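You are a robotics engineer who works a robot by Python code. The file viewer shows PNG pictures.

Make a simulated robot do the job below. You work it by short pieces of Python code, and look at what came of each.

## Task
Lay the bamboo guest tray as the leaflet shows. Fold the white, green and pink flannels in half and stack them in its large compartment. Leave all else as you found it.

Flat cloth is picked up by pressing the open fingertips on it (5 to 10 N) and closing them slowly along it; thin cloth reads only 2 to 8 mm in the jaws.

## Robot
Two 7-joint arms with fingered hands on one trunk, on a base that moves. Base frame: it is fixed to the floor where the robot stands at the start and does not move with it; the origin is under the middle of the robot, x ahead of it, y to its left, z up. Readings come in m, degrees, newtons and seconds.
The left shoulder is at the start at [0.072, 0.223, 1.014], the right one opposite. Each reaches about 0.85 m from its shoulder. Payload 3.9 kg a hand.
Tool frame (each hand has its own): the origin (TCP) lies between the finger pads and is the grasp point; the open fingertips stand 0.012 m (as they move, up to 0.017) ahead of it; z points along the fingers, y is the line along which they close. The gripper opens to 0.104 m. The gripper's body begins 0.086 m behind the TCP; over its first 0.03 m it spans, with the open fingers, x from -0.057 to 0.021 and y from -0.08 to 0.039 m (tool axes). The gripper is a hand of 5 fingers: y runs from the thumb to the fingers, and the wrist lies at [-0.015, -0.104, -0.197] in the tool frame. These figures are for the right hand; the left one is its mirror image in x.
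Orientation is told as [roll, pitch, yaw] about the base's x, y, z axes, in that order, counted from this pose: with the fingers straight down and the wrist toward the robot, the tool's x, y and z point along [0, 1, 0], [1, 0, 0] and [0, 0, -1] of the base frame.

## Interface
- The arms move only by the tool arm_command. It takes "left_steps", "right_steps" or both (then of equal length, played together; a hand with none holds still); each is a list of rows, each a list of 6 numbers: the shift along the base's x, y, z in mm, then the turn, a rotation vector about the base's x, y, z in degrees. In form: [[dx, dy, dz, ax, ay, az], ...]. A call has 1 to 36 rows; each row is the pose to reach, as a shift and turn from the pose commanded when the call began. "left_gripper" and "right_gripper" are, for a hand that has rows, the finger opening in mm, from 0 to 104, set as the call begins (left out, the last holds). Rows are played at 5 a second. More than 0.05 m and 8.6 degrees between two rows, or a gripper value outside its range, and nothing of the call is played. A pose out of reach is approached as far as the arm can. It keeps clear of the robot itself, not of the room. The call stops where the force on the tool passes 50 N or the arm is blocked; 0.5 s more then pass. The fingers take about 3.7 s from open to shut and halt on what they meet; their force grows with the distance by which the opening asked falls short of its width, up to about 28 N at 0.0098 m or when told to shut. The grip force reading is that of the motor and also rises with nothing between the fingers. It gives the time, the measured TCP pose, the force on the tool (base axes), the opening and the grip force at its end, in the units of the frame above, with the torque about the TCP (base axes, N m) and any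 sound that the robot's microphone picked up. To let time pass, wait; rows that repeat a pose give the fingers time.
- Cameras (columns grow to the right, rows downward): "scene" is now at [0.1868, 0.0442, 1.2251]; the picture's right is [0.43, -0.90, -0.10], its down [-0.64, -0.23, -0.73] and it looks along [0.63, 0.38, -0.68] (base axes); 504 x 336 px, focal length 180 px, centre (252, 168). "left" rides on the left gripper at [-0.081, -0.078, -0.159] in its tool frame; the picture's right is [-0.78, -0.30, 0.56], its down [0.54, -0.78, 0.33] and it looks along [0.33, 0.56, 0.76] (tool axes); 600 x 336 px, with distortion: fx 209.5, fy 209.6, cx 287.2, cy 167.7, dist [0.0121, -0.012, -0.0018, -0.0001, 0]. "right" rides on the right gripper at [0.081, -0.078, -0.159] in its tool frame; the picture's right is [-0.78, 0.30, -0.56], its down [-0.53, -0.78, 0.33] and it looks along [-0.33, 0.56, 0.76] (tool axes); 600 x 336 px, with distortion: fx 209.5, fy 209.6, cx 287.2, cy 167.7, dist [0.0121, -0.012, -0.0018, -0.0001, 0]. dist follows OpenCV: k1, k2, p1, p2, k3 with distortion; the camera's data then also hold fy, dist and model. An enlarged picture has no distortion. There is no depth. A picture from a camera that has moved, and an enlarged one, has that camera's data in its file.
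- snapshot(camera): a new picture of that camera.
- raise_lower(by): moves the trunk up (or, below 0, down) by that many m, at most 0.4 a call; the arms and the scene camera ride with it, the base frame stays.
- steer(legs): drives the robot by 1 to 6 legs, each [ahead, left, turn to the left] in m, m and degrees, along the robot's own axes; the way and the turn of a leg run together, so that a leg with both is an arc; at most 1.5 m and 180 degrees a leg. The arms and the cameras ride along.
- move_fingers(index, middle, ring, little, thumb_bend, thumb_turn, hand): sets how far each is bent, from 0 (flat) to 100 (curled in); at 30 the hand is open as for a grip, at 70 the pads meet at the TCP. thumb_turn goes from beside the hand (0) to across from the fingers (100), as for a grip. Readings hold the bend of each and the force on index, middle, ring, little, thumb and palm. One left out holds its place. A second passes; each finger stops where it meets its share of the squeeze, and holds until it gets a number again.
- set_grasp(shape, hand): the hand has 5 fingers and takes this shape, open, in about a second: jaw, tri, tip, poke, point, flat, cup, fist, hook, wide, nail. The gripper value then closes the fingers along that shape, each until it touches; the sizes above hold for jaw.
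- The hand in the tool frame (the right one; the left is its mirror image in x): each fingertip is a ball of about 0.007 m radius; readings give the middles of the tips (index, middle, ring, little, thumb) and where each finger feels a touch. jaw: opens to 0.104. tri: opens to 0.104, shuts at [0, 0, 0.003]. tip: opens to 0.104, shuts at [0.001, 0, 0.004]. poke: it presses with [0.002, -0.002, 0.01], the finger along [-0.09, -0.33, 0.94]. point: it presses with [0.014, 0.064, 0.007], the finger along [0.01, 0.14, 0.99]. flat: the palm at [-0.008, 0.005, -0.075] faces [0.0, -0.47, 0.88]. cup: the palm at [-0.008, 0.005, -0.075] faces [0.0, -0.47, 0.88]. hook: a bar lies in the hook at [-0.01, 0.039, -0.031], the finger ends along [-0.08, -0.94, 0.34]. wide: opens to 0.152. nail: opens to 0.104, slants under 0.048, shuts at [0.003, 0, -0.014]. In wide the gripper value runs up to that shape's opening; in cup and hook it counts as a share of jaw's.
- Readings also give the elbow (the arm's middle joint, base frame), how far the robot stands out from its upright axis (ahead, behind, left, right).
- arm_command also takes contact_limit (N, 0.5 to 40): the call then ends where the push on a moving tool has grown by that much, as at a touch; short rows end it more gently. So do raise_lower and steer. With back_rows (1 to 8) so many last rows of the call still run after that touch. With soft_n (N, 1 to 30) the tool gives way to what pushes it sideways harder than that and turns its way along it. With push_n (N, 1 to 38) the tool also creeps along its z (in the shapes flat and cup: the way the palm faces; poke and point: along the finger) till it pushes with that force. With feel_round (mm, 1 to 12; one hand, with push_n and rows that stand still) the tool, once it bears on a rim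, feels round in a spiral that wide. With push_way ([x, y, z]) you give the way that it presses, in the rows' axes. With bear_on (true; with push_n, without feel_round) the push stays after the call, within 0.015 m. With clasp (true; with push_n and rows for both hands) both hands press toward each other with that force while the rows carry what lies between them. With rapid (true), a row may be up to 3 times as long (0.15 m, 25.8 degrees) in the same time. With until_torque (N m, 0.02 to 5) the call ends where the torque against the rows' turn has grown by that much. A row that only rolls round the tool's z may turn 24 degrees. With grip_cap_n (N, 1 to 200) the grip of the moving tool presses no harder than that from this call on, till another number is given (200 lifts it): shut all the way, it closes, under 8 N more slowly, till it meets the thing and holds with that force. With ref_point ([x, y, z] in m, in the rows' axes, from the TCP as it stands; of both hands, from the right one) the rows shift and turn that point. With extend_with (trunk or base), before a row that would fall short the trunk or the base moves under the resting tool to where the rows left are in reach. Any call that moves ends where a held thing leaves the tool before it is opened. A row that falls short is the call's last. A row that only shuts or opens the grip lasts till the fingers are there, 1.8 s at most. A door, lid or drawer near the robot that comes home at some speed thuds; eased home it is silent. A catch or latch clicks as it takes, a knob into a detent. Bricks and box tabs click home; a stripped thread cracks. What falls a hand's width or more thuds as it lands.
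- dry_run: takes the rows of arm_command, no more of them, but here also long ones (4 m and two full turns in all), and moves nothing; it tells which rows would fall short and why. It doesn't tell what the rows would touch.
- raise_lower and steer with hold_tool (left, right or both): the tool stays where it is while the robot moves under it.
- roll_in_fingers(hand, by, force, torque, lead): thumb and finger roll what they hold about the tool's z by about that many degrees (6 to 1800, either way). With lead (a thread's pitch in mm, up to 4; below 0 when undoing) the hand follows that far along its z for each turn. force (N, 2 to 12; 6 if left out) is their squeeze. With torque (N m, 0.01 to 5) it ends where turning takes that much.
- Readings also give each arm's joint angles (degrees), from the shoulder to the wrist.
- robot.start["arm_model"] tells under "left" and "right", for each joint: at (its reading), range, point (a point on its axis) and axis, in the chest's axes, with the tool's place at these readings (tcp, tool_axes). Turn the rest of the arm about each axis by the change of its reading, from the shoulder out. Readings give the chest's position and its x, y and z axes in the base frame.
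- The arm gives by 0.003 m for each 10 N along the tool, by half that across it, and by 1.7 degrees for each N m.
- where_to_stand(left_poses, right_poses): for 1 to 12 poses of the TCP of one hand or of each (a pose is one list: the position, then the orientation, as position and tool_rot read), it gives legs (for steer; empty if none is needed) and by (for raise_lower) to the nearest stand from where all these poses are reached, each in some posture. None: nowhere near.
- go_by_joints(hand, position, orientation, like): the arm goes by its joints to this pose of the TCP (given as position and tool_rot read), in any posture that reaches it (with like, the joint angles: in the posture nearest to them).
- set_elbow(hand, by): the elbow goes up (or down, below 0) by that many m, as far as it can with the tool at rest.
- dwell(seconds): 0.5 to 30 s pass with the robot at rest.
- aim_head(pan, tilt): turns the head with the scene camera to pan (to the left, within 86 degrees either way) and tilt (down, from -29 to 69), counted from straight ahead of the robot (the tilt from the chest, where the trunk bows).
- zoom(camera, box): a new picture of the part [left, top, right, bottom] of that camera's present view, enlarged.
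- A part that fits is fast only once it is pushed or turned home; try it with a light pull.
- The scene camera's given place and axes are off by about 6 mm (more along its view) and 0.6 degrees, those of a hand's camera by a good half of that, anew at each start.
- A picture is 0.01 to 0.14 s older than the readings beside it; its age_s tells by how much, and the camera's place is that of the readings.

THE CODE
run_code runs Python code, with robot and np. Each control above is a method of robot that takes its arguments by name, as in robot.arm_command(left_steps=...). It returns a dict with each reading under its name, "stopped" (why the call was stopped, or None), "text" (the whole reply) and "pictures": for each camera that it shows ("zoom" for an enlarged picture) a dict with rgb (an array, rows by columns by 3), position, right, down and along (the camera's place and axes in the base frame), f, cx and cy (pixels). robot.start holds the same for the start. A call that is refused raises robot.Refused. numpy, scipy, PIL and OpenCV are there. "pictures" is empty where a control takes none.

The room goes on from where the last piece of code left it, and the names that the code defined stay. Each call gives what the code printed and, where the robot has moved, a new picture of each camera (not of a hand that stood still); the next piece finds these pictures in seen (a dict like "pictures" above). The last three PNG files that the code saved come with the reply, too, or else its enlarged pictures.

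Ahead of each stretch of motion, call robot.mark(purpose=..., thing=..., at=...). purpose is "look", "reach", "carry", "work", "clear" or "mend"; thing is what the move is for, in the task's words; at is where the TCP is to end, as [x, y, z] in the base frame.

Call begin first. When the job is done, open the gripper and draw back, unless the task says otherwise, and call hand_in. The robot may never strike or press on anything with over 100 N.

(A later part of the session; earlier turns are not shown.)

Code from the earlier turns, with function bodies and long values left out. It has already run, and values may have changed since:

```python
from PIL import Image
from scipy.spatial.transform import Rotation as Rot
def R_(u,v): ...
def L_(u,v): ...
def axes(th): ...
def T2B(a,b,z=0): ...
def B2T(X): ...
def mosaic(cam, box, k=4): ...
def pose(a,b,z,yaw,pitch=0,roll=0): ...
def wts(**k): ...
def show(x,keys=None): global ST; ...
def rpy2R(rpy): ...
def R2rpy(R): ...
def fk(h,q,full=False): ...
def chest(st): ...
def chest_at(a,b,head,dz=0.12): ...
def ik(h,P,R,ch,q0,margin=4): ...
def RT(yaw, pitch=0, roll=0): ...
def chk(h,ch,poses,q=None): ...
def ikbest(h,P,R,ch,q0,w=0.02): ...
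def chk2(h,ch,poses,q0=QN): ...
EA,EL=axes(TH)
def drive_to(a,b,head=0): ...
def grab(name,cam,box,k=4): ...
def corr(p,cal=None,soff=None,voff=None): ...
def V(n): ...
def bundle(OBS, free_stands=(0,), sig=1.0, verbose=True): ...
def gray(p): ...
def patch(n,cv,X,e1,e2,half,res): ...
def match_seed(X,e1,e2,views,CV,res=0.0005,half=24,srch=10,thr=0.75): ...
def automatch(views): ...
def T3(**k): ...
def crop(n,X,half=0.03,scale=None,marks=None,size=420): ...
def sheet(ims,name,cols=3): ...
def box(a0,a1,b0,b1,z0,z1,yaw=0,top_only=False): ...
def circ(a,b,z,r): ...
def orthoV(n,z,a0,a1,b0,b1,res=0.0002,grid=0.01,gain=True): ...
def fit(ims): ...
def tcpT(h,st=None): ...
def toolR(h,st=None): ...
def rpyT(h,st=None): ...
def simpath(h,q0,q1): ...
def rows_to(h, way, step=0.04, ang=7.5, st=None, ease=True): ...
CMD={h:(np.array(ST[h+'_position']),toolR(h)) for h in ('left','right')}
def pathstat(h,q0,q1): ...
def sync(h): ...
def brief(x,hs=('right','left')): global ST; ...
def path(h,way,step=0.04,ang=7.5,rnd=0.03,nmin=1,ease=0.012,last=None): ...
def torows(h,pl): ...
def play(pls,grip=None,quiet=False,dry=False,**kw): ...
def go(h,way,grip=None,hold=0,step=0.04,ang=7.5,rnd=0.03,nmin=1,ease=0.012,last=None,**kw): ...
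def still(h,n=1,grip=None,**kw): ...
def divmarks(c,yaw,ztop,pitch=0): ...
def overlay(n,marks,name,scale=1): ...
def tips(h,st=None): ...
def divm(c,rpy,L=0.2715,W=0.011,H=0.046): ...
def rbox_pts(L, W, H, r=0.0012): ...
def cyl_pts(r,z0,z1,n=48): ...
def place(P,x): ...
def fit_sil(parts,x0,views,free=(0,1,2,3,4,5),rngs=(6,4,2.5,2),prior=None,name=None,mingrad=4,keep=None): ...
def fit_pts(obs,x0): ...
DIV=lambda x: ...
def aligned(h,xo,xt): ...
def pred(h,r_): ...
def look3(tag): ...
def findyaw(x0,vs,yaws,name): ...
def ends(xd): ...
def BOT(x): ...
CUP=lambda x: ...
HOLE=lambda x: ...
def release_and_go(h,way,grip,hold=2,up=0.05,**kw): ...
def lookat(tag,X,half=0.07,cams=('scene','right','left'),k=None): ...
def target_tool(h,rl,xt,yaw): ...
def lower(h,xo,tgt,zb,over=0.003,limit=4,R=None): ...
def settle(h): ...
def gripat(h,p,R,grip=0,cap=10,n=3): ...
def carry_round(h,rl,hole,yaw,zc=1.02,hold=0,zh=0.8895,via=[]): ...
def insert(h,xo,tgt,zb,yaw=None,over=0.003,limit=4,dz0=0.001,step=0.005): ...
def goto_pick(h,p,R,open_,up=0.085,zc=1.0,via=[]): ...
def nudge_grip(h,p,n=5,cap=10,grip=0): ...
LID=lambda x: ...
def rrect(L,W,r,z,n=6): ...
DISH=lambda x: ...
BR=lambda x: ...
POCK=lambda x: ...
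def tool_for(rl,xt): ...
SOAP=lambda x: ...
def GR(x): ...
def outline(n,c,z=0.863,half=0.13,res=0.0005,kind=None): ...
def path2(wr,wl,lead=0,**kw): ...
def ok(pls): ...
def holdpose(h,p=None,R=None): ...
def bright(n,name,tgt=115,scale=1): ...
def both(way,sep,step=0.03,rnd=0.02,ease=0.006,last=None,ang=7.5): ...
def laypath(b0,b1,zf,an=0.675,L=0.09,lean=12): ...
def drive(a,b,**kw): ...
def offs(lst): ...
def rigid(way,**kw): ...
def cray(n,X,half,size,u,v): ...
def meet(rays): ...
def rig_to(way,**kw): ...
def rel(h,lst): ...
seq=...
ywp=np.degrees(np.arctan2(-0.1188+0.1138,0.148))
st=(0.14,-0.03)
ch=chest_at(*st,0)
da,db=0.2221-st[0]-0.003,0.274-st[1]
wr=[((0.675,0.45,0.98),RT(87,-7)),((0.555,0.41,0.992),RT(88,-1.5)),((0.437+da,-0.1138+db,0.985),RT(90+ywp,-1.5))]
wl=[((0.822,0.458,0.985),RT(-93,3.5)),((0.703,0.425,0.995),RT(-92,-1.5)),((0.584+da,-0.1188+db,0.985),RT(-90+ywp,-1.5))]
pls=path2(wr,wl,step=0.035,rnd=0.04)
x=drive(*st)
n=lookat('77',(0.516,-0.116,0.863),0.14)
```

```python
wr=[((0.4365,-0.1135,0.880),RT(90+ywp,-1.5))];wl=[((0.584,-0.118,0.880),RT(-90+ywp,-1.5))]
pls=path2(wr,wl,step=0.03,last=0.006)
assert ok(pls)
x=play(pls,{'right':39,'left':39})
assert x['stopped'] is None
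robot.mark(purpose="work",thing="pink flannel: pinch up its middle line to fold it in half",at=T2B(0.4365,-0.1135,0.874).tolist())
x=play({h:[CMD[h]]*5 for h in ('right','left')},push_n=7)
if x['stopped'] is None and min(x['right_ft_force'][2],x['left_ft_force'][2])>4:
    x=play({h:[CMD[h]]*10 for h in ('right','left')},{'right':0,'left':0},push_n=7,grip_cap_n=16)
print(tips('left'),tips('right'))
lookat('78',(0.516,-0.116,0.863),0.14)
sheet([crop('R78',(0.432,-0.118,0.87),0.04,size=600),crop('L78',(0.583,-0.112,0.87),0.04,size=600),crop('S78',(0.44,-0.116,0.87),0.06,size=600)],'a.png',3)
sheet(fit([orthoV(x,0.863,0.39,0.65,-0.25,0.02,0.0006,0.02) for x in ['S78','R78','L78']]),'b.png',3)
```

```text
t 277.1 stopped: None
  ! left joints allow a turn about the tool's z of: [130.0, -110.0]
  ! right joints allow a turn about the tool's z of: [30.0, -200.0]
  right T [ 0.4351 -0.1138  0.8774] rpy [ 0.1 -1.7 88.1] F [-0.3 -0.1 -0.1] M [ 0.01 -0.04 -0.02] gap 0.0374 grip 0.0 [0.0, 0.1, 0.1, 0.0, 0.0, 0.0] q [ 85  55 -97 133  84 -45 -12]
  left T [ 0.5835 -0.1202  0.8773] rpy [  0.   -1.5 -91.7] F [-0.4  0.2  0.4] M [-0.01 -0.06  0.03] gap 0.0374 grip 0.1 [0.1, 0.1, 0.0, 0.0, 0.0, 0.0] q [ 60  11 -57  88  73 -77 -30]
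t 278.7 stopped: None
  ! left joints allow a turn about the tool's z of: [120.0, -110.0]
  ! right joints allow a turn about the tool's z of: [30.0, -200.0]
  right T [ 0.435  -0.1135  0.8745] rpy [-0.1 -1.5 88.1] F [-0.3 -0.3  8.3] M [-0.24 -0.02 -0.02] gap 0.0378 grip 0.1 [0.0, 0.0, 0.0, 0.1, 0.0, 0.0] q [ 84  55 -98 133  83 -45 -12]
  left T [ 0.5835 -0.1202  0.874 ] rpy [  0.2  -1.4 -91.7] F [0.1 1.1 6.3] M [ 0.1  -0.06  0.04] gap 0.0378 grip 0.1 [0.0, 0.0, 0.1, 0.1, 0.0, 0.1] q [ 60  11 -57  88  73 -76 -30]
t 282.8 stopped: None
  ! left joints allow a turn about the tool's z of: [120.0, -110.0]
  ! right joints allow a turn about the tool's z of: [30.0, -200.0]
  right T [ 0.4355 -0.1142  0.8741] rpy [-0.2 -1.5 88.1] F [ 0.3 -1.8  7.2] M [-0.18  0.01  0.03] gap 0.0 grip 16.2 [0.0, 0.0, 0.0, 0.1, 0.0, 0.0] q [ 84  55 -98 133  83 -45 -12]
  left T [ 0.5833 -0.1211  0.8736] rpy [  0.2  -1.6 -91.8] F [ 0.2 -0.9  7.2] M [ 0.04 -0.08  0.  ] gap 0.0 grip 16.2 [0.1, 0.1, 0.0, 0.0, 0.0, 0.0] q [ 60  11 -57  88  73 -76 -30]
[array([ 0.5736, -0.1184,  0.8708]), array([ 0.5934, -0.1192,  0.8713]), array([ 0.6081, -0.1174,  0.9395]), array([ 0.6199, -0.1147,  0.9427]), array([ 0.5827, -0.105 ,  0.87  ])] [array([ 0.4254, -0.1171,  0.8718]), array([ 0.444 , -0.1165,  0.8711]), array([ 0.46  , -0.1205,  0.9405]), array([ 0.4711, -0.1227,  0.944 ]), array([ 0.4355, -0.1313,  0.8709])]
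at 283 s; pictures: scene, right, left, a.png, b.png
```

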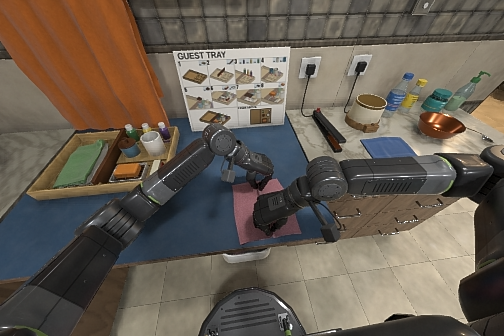

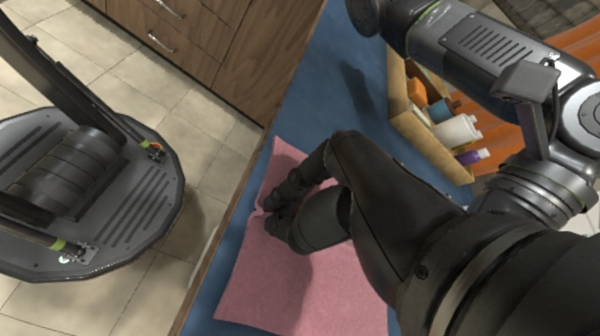

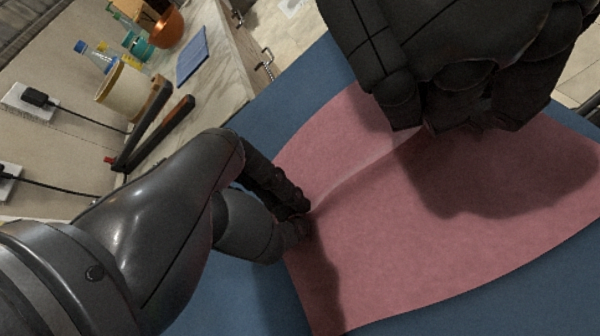

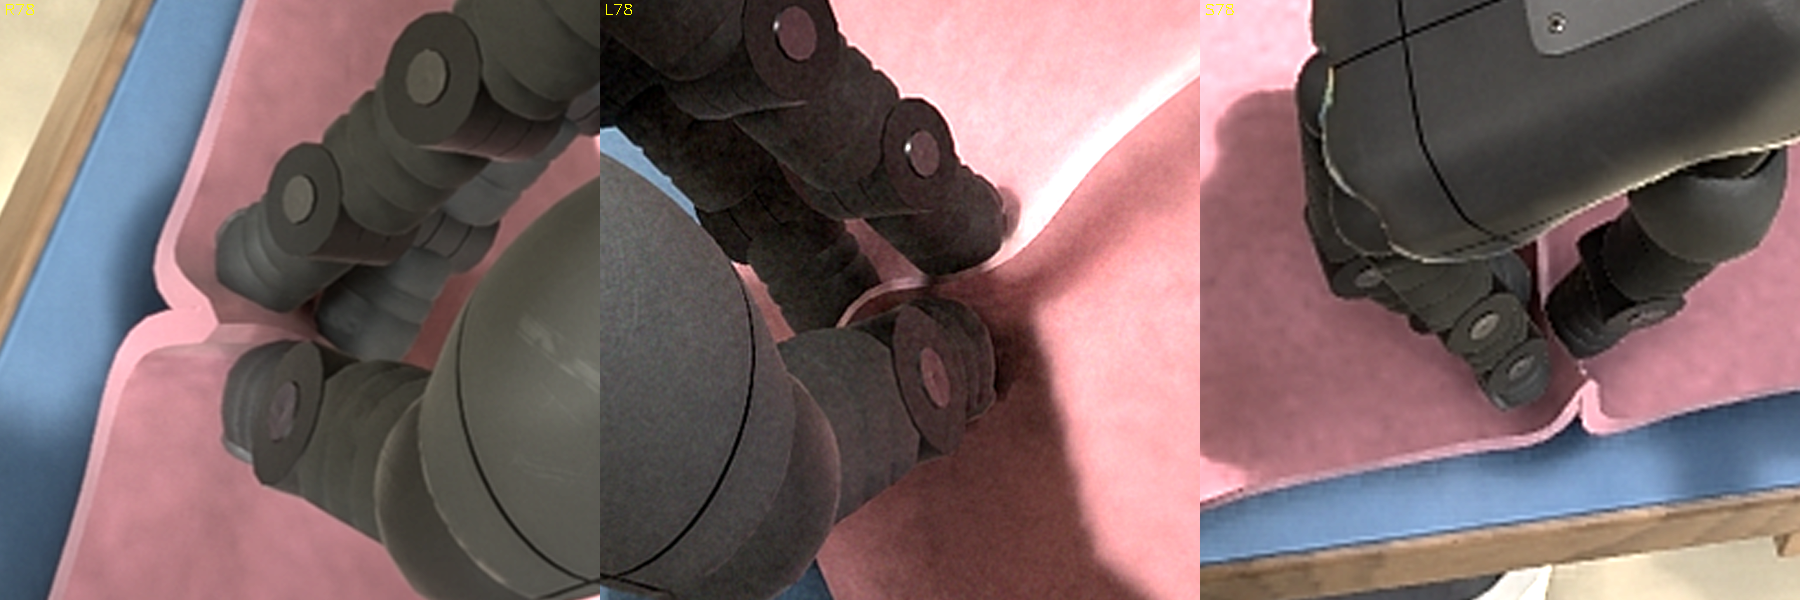

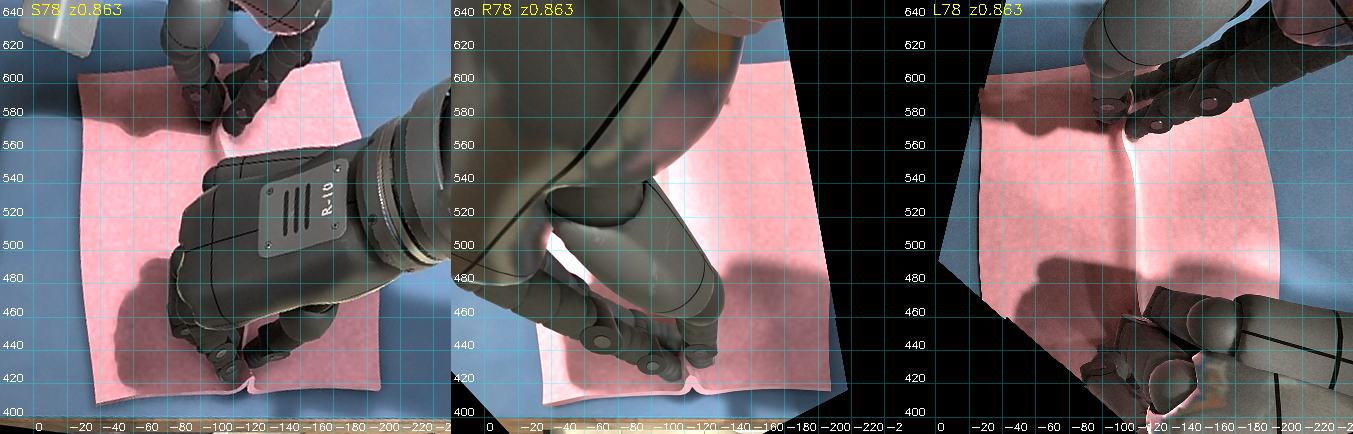

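```python
robot.mark(purpose="carry",thing="pink flannel: lift it by its middle line so it hangs folded in half, and take it to the large compartment",at=T2B(0.683,0.54,0.99).tolist())
pls=rigid([(0,0,0.162),(0,0.30,0.162)],step=0.028,rnd=0.025,ease=0.004,last=0.008)
print(len(pls['right']));assert ok(pls)
x=play(pls)
print(B2T(x['left_elbow']),B2T(x['right_elbow']))
print(tips('left'),tips('right'))
lookat('79',(0.51,0.18,0.98),0.13)
sheet([crop('R79',(0.46,0.18,0.99),0.09,size=600),crop('L79',(0.53,0.18,0.98),0.12,size=600),crop('S79',(0.5,0.18,0.98),0.13,size=600)],'a.png',3)
```

```text
21
t 288.3 stopped: None
  ! left joints allow a turn about the tool's z of: [130.0, -110.0]
  ! right joints allow a turn about the tool's z of: [70.0, -80.0]
  right T [0.4346 0.1863 1.0332] rpy [ 0.  -1.5 88. ] F [-0.2  0.2  0. ] M [-0.05 -0.05 -0.02] gap 0.0 grip 15.7 [0.0, 0.0, 0.1, 0.1, 0.0, 0.0] q [108  -2 -88  99  93 -52  18]
  left T [0.5834 0.1803 1.032 ] rpy [ -0.1  -1.6 -91.7] F [-0.8  0.   0.4] M [ 0.02 -0.09  0.04] gap 0.0 grip 15.7 [0.0, 0.0, 0.0, 0.0, 0.0, 0.0] q [  67   46  -35   96  104 -100  -43]
[0.386  0.4163 1.057 ] [ 0.4858 -0.2264  1.229 ]
[array([0.5731, 0.1811, 1.0291]), array([0.5935, 0.1821, 1.0296]), array([0.6085, 0.184 , 1.0978]), array([0.6204, 0.1867, 1.101 ]), array([0.5814, 0.1959, 1.0292])] [array([0.4245, 0.1834, 1.0309]), array([0.443 , 0.184 , 1.0301]), array([0.4593, 0.18  , 1.0995]), array([0.4704, 0.1777, 1.1029]), array([0.4338, 0.1693, 1.0293])]
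at 288 s; pictures: scene, right, left, a.png
```

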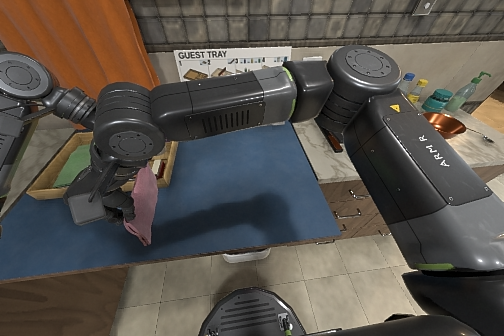

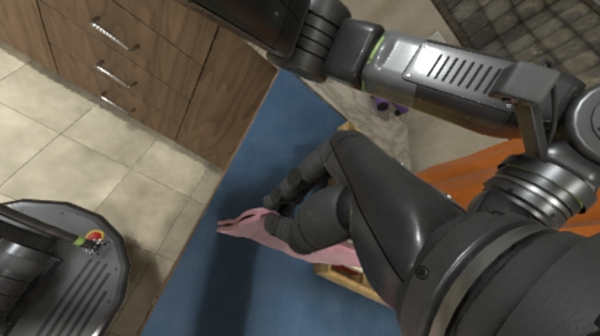

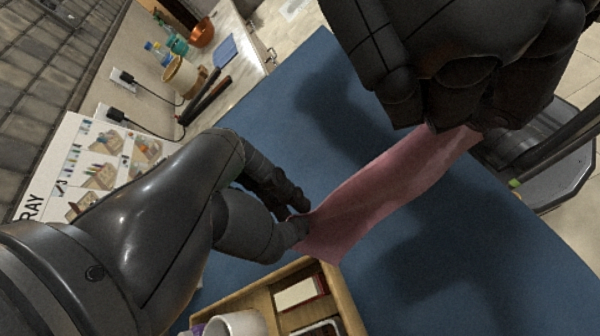

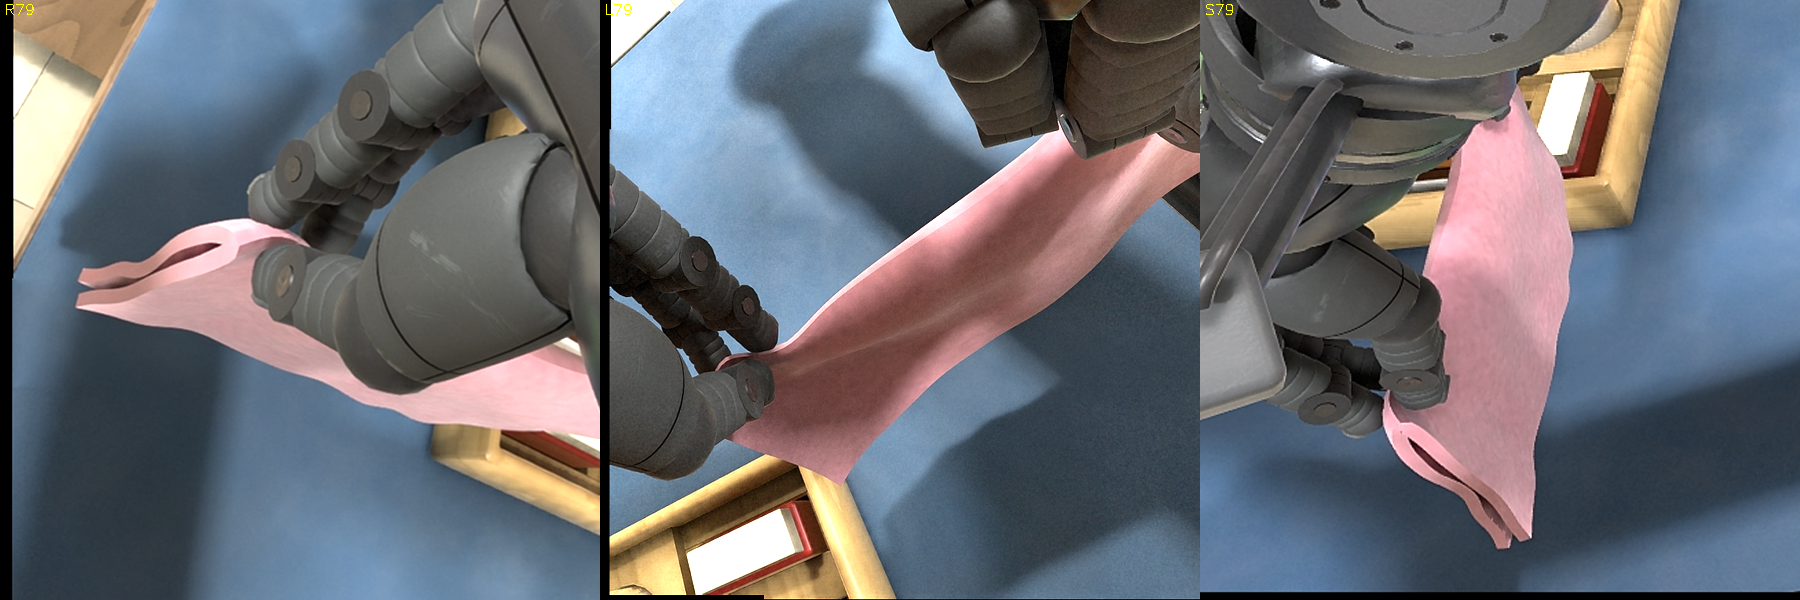

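```python
print('near bottom',meet([cray('R79',(0.46,0.18,0.99),0.09,600,78,290),cray('S79',(0.5,0.18,0.98),0.13,600,315,543)]))
o,r=cray('L79',(0.53,0.18,0.98),0.12,600,240,483);print('far bottom if z .937',B2T(o+r*(0.937-o[2])/r[2]))
x=drive(0.224,0.272)
print(B2T(x['left_elbow']),B2T(x['right_elbow']))
lookat('80',(0.70,0.48,0.9),0.2)
sheet(fit([orthoV(x,0.886,0.60,0.93,0.37,0.60,0.0005,0.02) for x in ['S80','R80','L80']]),'a.png',3)
```

```text
near bottom (array([0.4096, 0.169 , 0.9389]), [0.0001, 0.0001])
far bottom if z .937 [0.6005 0.2227 0.937 ]
leg [ 0.084  0.307 -0.1  ]
t 291.5 stopped: None
  right T [0.5218 0.4982 1.0334] rpy [ 0.  -1.5 87.9] F [-0.4 -0.1  0.2] M [-0.03 -0.06 -0.04] gap 0.0 grip 16.0 [0.1, 0.0, 0.0, 0.0, 0.1, 0.0] q [108  -2 -88  99  94 -52  17]
  left T [0.6697 0.4915 1.0319] rpy [ -0.1  -1.6 -91.9] F [-0.4  0.1  0.4] M [ 0.01 -0.04  0.02] gap 0.0 grip 16.6 [0.0, 0.0, 0.0, 0.0, 0.1, 0.0] q [  67   46  -35   97  104 -100  -43]
base [0.2276 0.274 ] 25.1
[0.4734 0.7288 1.057 ] [0.5719 0.0856 1.229 ]
at 292 s; pictures: scene, right, left, a.png
```

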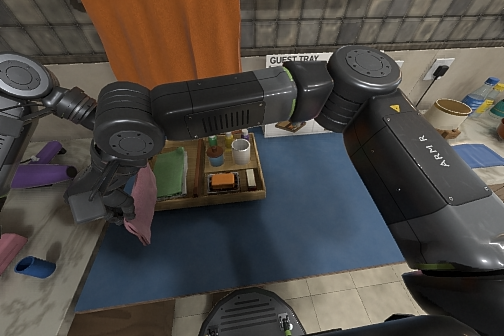

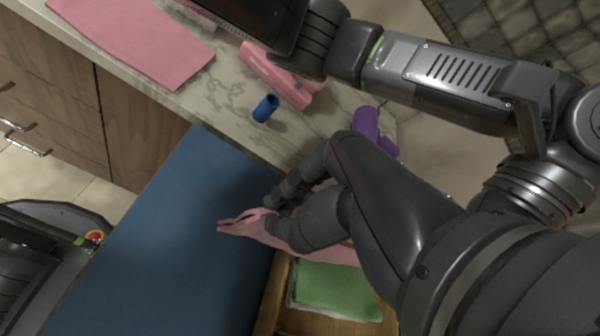

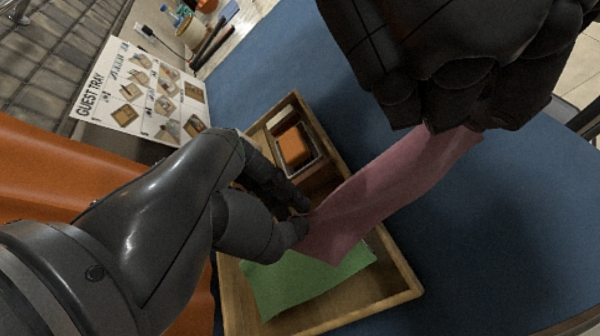

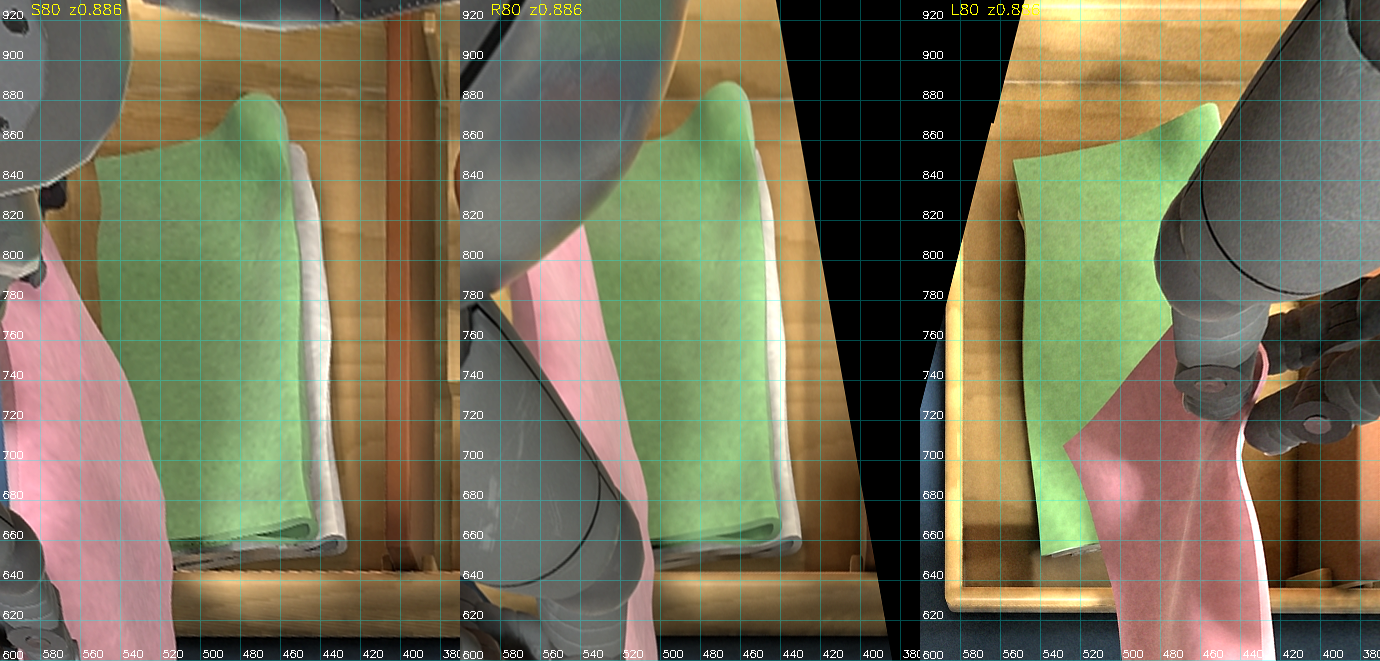

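```python
p=tcpT('right');W={}
for h in ('right','left'):
    q=B2T(CMD[h][0]);R=CMD[h][1];W[h]=[]
    for w in [(0.680,0.535,1.018,3),(0.683,0.536,1.002,5)]:
        Rn=Rot.from_rotvec(np.radians(w[3])*EA).as_matrix()@R;d=np.array(w[:3])-p
        if h=='left': Rn=Rot.from_euler('z',-6,degrees=True).as_matrix()@Rn;d=d+np.array([0.0005,-0.001,0.001])
        W[h].append((q+d,Rn))
pls=path2(W['right'],W['left'],step=0.025,rnd=0.012,ease=0.008,last=0.005)
assert ok(pls)
x=play(pls)
lookat('81',(0.75,0.52,0.93),0.16)
sheet(fit([orthoV(x,0.90,0.60,0.93,0.37,0.62,0.0005,0.02) for x in ['S81','R81','L81']]),'a.png',3)
sheet([crop(x,(0.75,0.52,0.93),0.15,size=600) for x in ['S81','R81','L81']],'b.png',3)
```

```text
t 294.4 stopped: None
  ! left joints allow a turn about the tool's z of: [10.0, -110.0]
  ! right joints allow a turn about the tool's z of: [80.0, -30.0]
  right T [0.6835 0.5368 1.0017] rpy [ 0.1 -6.6 87.9] F [-0.2  0.1  0. ] M [-0.04 -0.06 -0.03] gap 0.0 grip 16.0 [0.0, 0.0, 0.1, 0.0, 0.0, 0.1] q [ 96 -10 -85  62 104 -54 -21]
  left T [0.832  0.529  1.0013] rpy [ -0.4   3.3 -97.8] F [-0.5  0.   0.4] M [ 0.02 -0.05  0.02] gap 0.0 grip 15.9 [0.1, 0.0, 0.1, 0.1, 0.0, 0.1] q [  89   23  -51   33   90 -106  -85]
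at 294 s; pictures: scene, right, left, a.png, b.png
```

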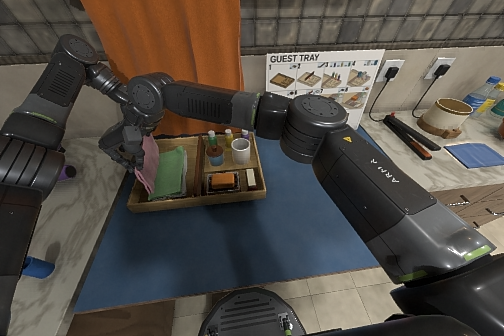

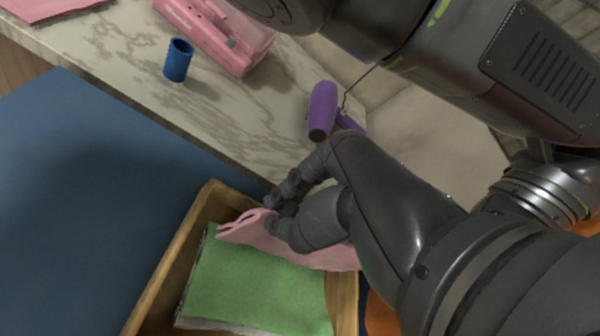

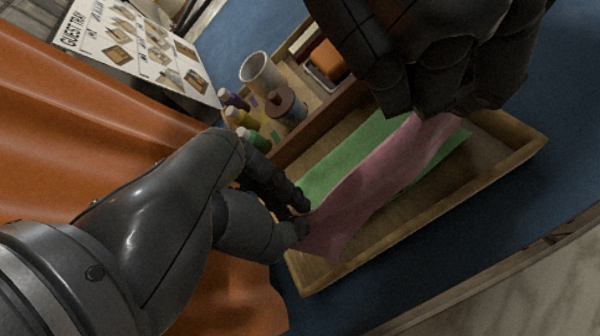

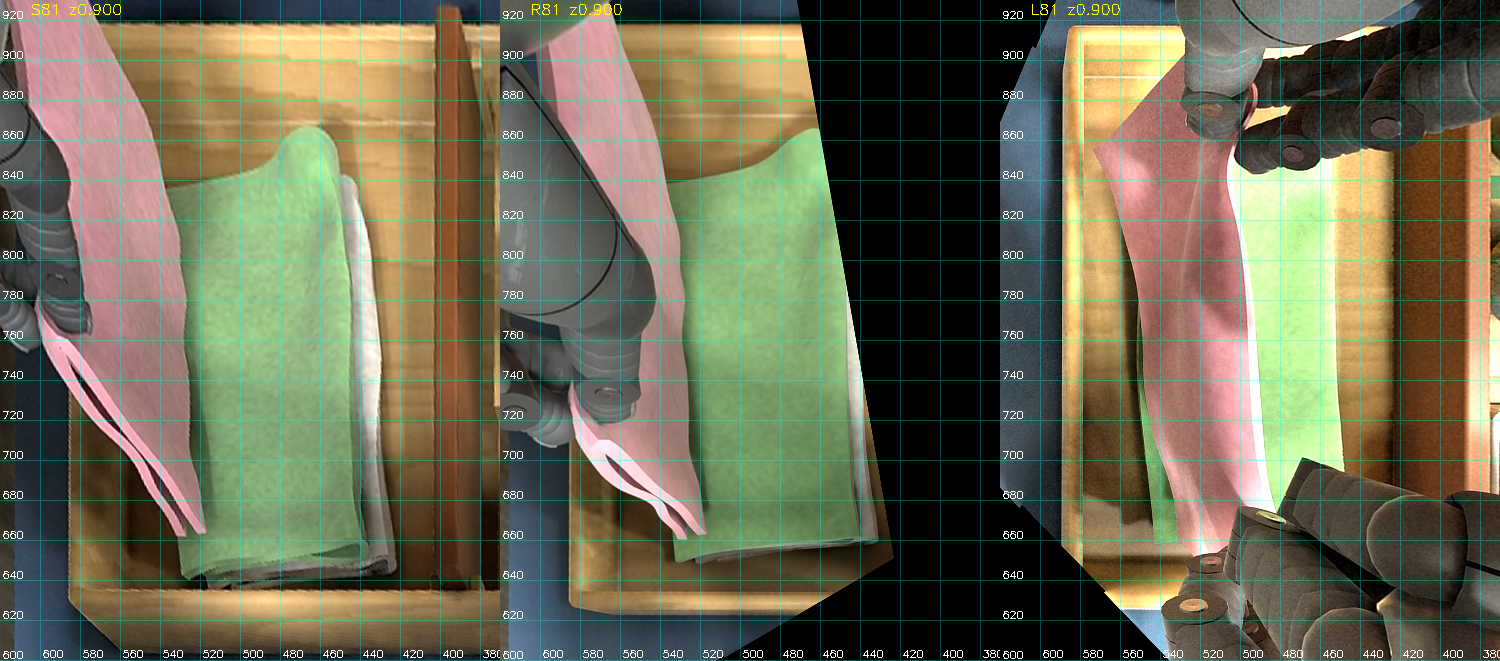

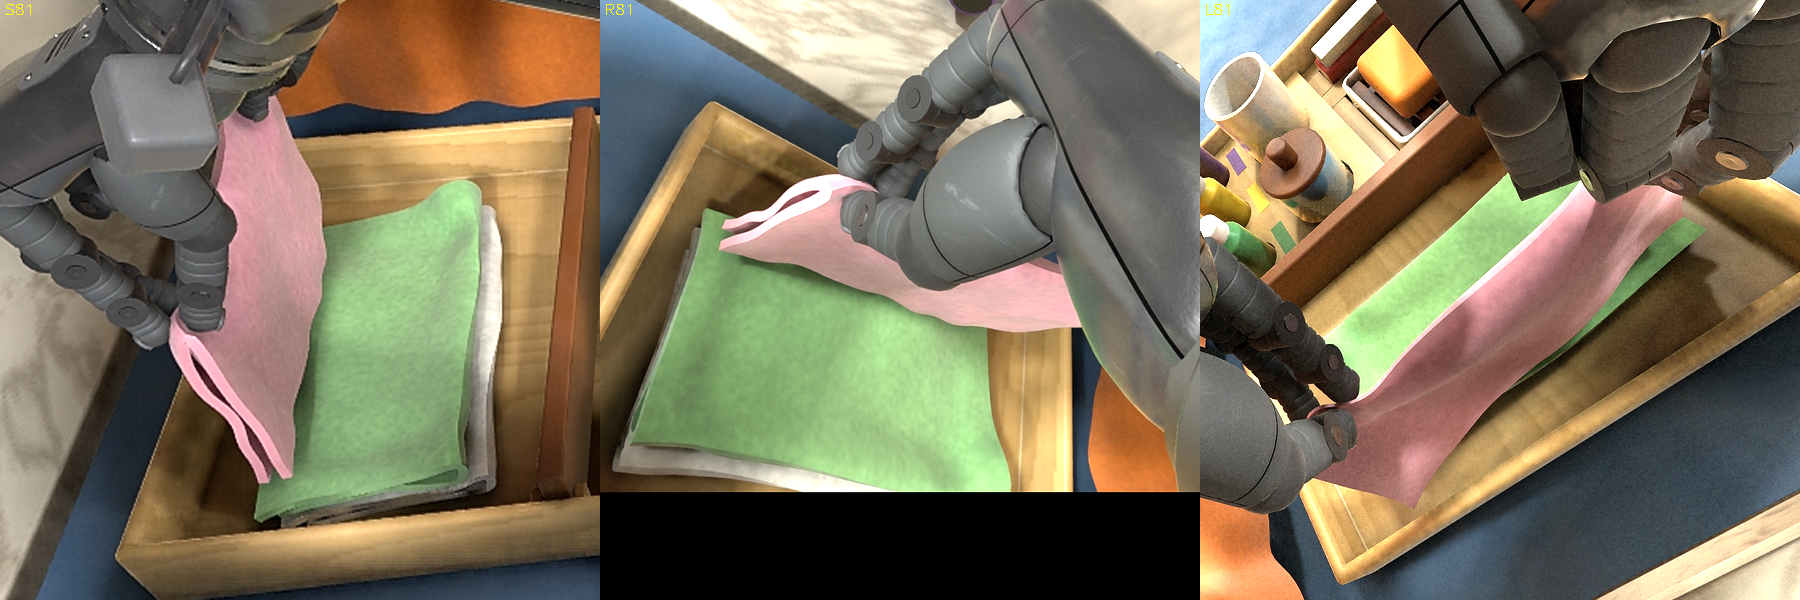

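```python
robot.mark(purpose="carry",thing="pink flannel: lay it folded on the green one",at=T2B(0.683,0.454,0.910).tolist())
way=[(0.683,0.533,0.987,0)]
for a,b,z,ln in laypath(0.533,0.454,0.889,an=0.683,L=0.092,lean=8)[1:]: way.append((a,b,z,ln-5+0.5))
print(np.round(way,3))
pls=rig_to(way,step=0.013,rnd=0.01,ease=0.005,last=0.004)
assert ok(pls)
x=play(pls)
print(tips('left'),tips('right'))
lookat('82',(0.75,0.49,0.90),0.16)
sheet(fit([orthoV(x,0.894,0.60,0.93,0.37,0.62,0.0005,0.02) for x in ['S82','R82','L82']]),'a.png',3)
sheet([crop(x,(0.75,0.48,0.90),0.15,size=600) for x in ['S82','R82','L82']],'b.png',3)
```

```text
[[0.683 0.533 0.987 0.   ]
 [0.683 0.511 0.98  0.3  ]
 [0.683 0.491 0.97  1.1  ]
 [0.683 0.474 0.954 1.9  ]
 [0.683 0.461 0.934 2.7  ]
 [0.683 0.454 0.91  3.5  ]]
t 297.5 stopped: None
  ! left joints allow a turn about the tool's z of: [10.0, -110.0]
  ! right joints allow a turn about the tool's z of: [140.0, -70.0]
  right T [0.6829 0.4531 0.9101] rpy [ 0.3 -9.8 87.7] F [ 0.2 -0.2  0.7] M [-0.04 -0.03 -0.02] gap 0.0 grip 15.9 [0.1, 0.0, 0.0, 0.0, 0.0, 0.0] q [ 84   7 -88  79  97 -45 -23]
  left T [0.8311 0.4455 0.9093] rpy [ -0.9   6.9 -97.8] F [-0.7 -0.   1.3] M [ 0.01 -0.06  0.02] gap 0.0 grip 15.8 [0.1, 0.0, 0.0, 0.0, 0.0, 0.1] q [ 79  18 -52  42  86 -95 -77]
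[array([0.821 , 0.4479, 0.9067]), array([0.8414, 0.4466, 0.9071]), array([0.8561, 0.4368, 0.9746]), array([0.8682, 0.4378, 0.9781]), array([0.8317, 0.4623, 0.9083])] [array([0.6728, 0.4507, 0.9074]), array([0.6912, 0.4529, 0.9072]), array([0.7076, 0.4372, 0.9748]), array([0.7187, 0.4344, 0.9779]), array([0.6805, 0.4374, 0.9038])]
at 298 s; pictures: scene, right, left, a.png, b.png
```

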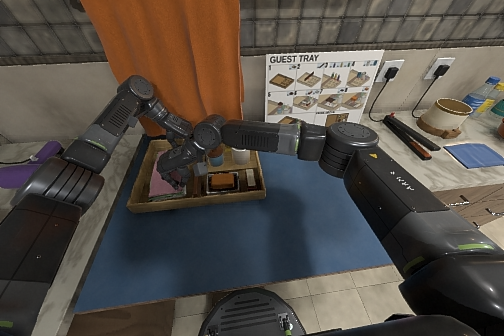

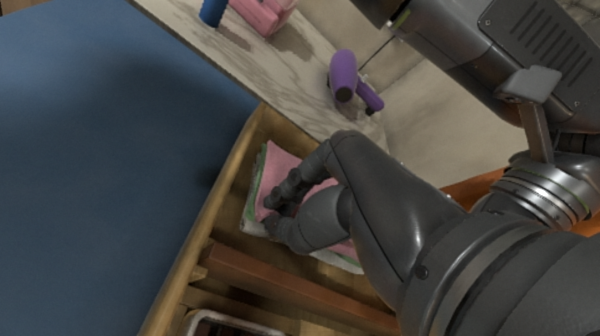

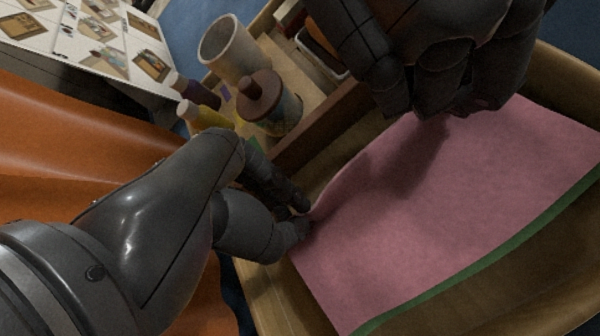

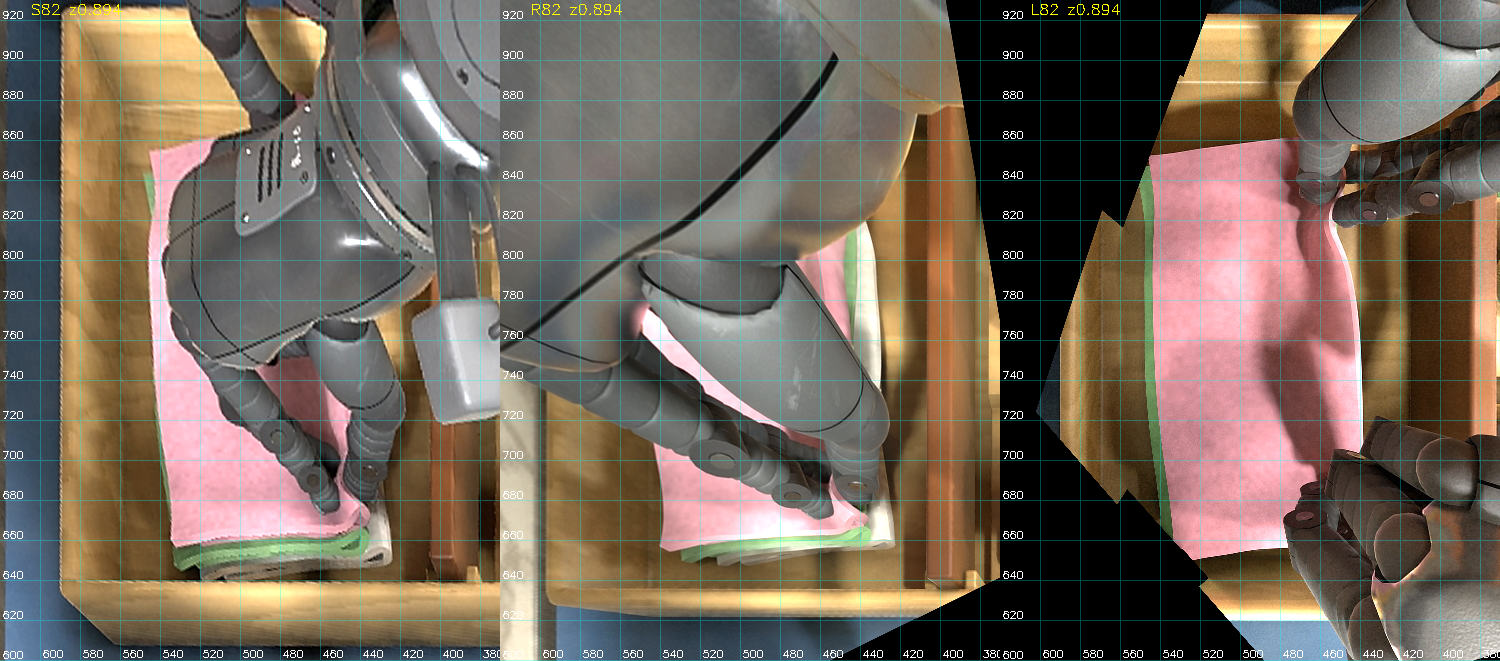

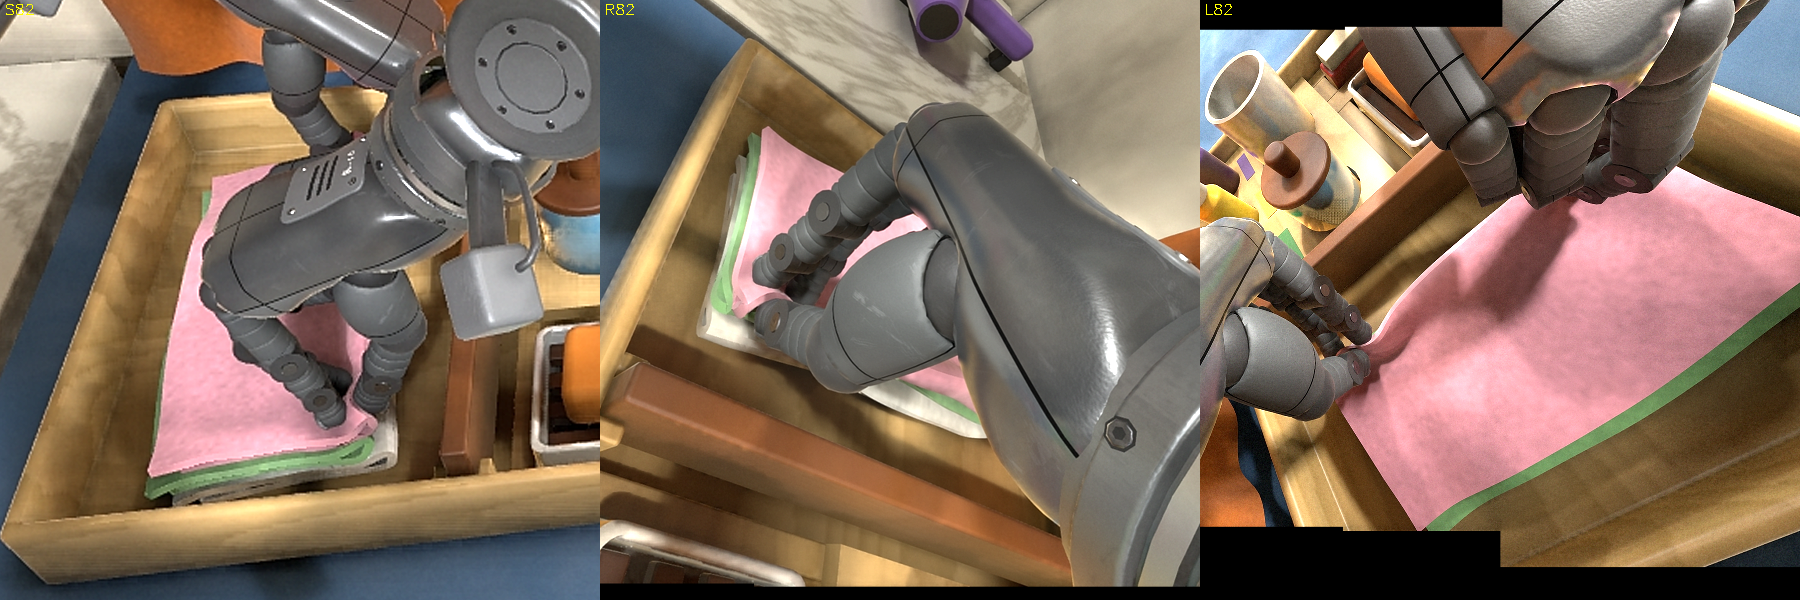

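```python
robot.mark(purpose="clear",thing="pink flannel",at=T2B(0.683,0.445,0.94).tolist())
pls={'right':rel('right',[(0,-s,z) for s,z in seq]),'left':rel('left',[(0,s,z) for s,z in seq])}
x=play(pls,{'right':24,'left':22})
lookat('83',(0.75,0.49,0.90),0.16)
sheet(fit([orthoV(x,0.894,0.60,0.93,0.37,0.62,0.0005,0.02) for x in ['S83','R83','L83']]),'a.png',3)
sheet([crop('S83',(0.69,0.46,0.91),0.08,size=600),crop('R83',(0.69,0.46,0.91),0.06,size=600),crop('L83',(0.82,0.46,0.91),0.06,size=600)],'b.png',3)
```

```text
t 299.7 stopped: None
  ! left joints allow a turn about the tool's z of: [10.0, -130.0]
  ! right joints allow a turn about the tool's z of: [150.0, -70.0]
  right T [0.6823 0.4453 0.9402] rpy [ 0.3 -9.8 87.7] F [-0.1 -0.2  0. ] M [-0.01 -0.   -0.01] gap 0.0238 grip 0.1 [0.1, 0.0, 0.0, 0.1, 0.0, 0.1] q [ 88   9 -87  82 100 -46 -21]
  left T [0.8319 0.4538 0.94  ] rpy [ -0.8   6.9 -97.8] F [-0.3 -0.1  0.5] M [ 0.04 -0.05  0.  ] gap 0.0242 grip 0.1 [0.0, 0.1, 0.0, 0.1, 0.1, 0.1] q [ 81  19 -51  42  86 -98 -77]
at 300 s; pictures: scene, right, left, a.png, b.png
```

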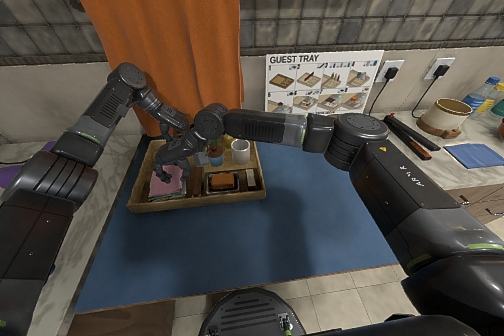

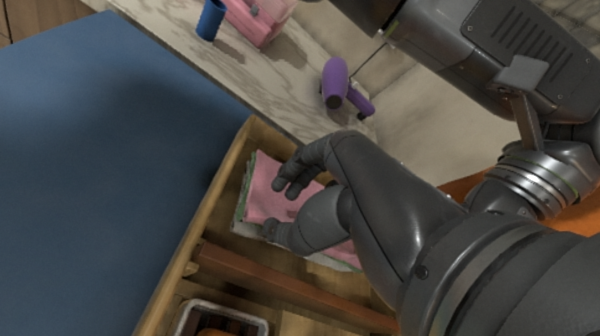

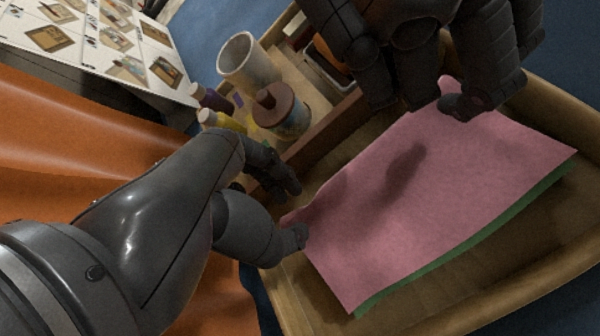

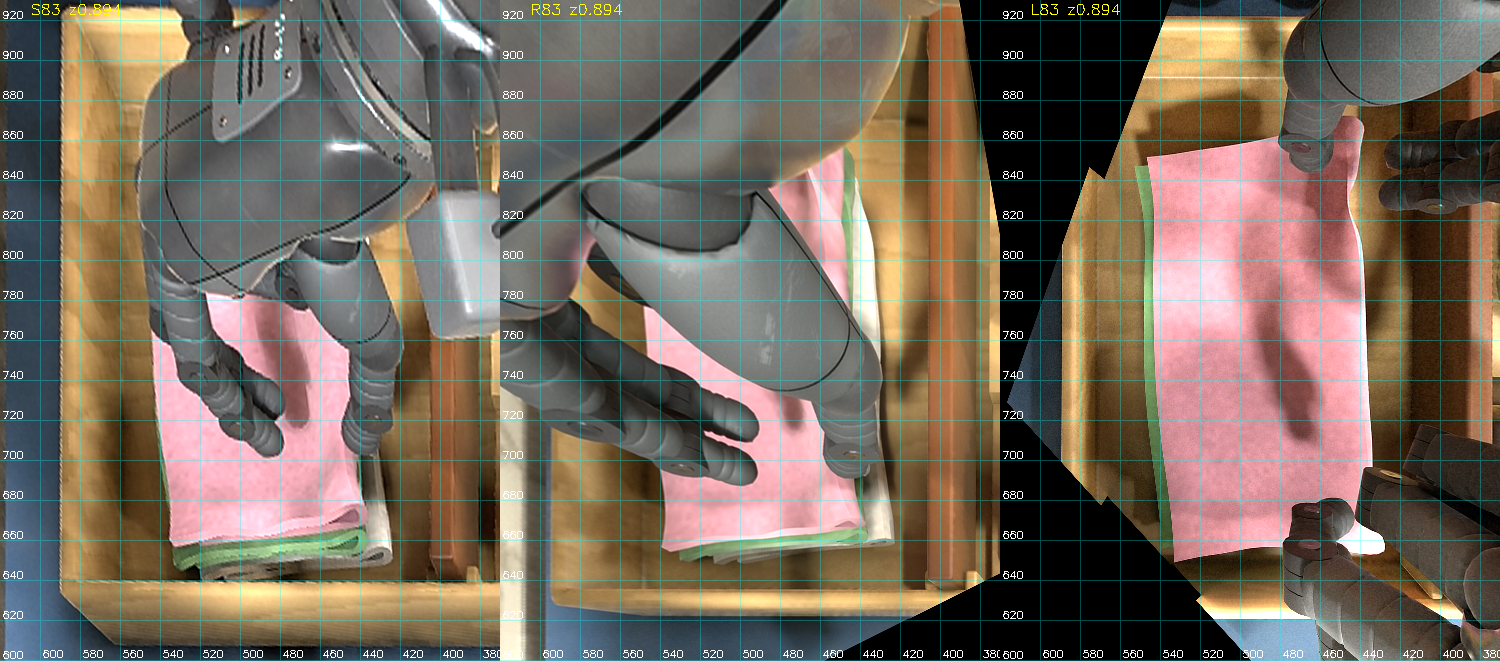

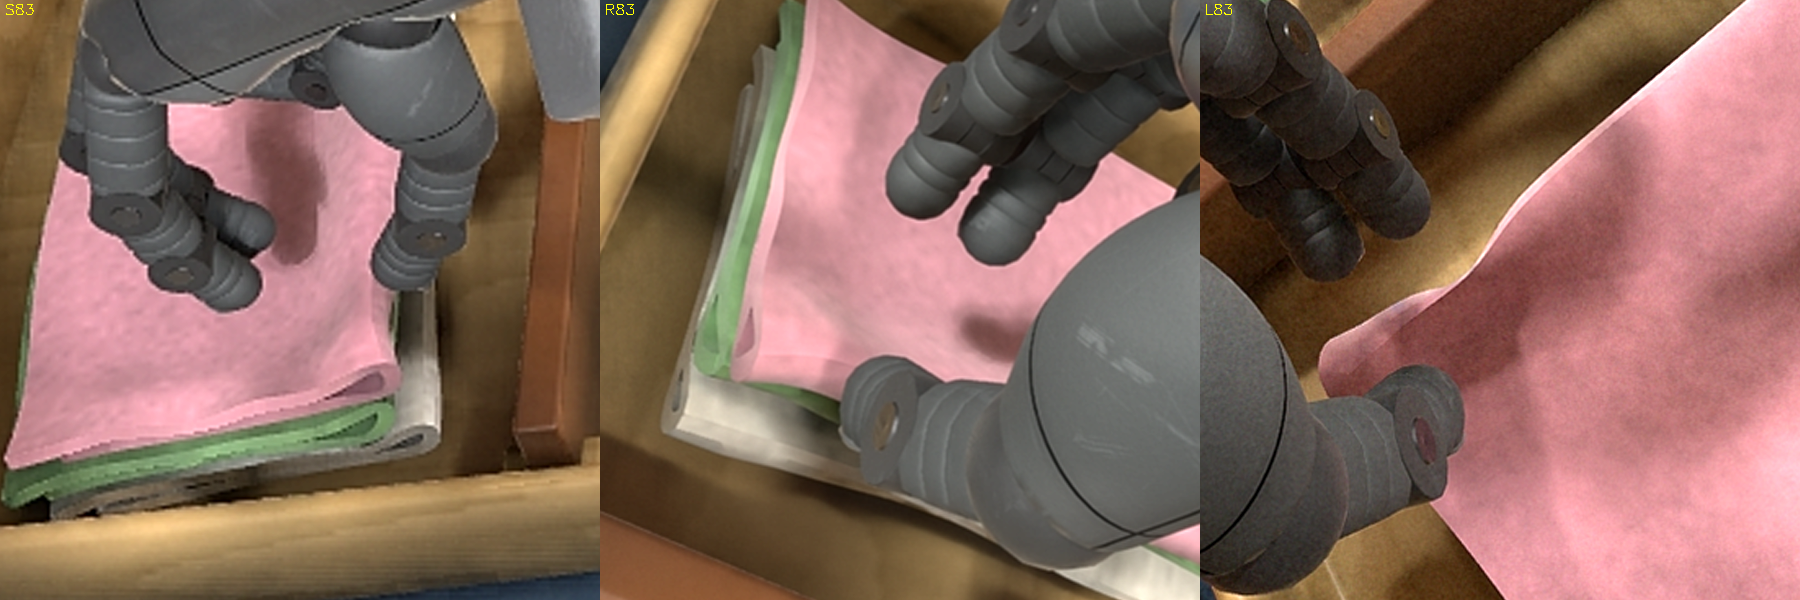

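```python
robot.mark(purpose="clear",thing="guest tray",at=T2B(0.54,0.06,1.07).tolist())
wr=[((0.675,0.44,1.01),RT(85,-6)),((0.575,0.30,1.05),RT(65,-2)),((0.54,0.06,1.07),RT(35,0))]
wl=[((0.828,0.465,1.01),RT(-94,4))]
pr=path('right',wr,step=0.04,rnd=0.04);pl=path('left',wl,step=0.03)
print(len(pr),len(pl));assert ok({'right':pr,'left':pl})
x=play({'right':pr,'left':pl},{'right':104},grip_cap_n=200)
print(B2T(x['left_elbow']),B2T(x['right_elbow']))
lookat('84',(0.76,0.49,0.90),0.16,cams=('scene','left'))
sheet(fit([orthoV(x,0.894,0.60,0.93,0.37,0.62,0.0005,0.02) for x in ['S84','L84']]),'a.png',2)
sheet([crop('S84',(0.76,0.49,0.90),0.14,size=700),crop('L84',(0.78,0.49,0.90),0.12,size=700)],'b.png',2)
```

```text
15 4
t 303.9 stopped: None
  ! left joints allow a turn about the tool's z of: [10.0, -210.0]
  ! right joints allow a turn about the tool's z of: [10.0, -210.0]
  right T [0.5394 0.0604 1.0668] rpy [ 0.1 -0.1 35.1] F [-0.3 -0.1  0.1] M [ 0.   -0.02  0.  ] gap 0.0991 grip 0.1 [0.0, 0.0, 0.0, 0.0, 0.0, 0.0] q [117  81 -84 142  98 -72  30]
  left T [0.8283 0.4668 1.0062] rpy [ -0.5   4.  -93.8] F [-0.3  0.1  0.6] M [ 0.01 -0.06  0.03] gap 0.0242 grip 0.0 [0.1, 0.0, 0.0, 0.0, 0.0, 0.0] q [  86   22  -50   44   90 -101  -71]
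[0.5644 0.6075 1.121 ] [ 0.3204 -0.2657  1.179 ]
at 304 s; pictures: scene, right, left, a.png, b.png
```

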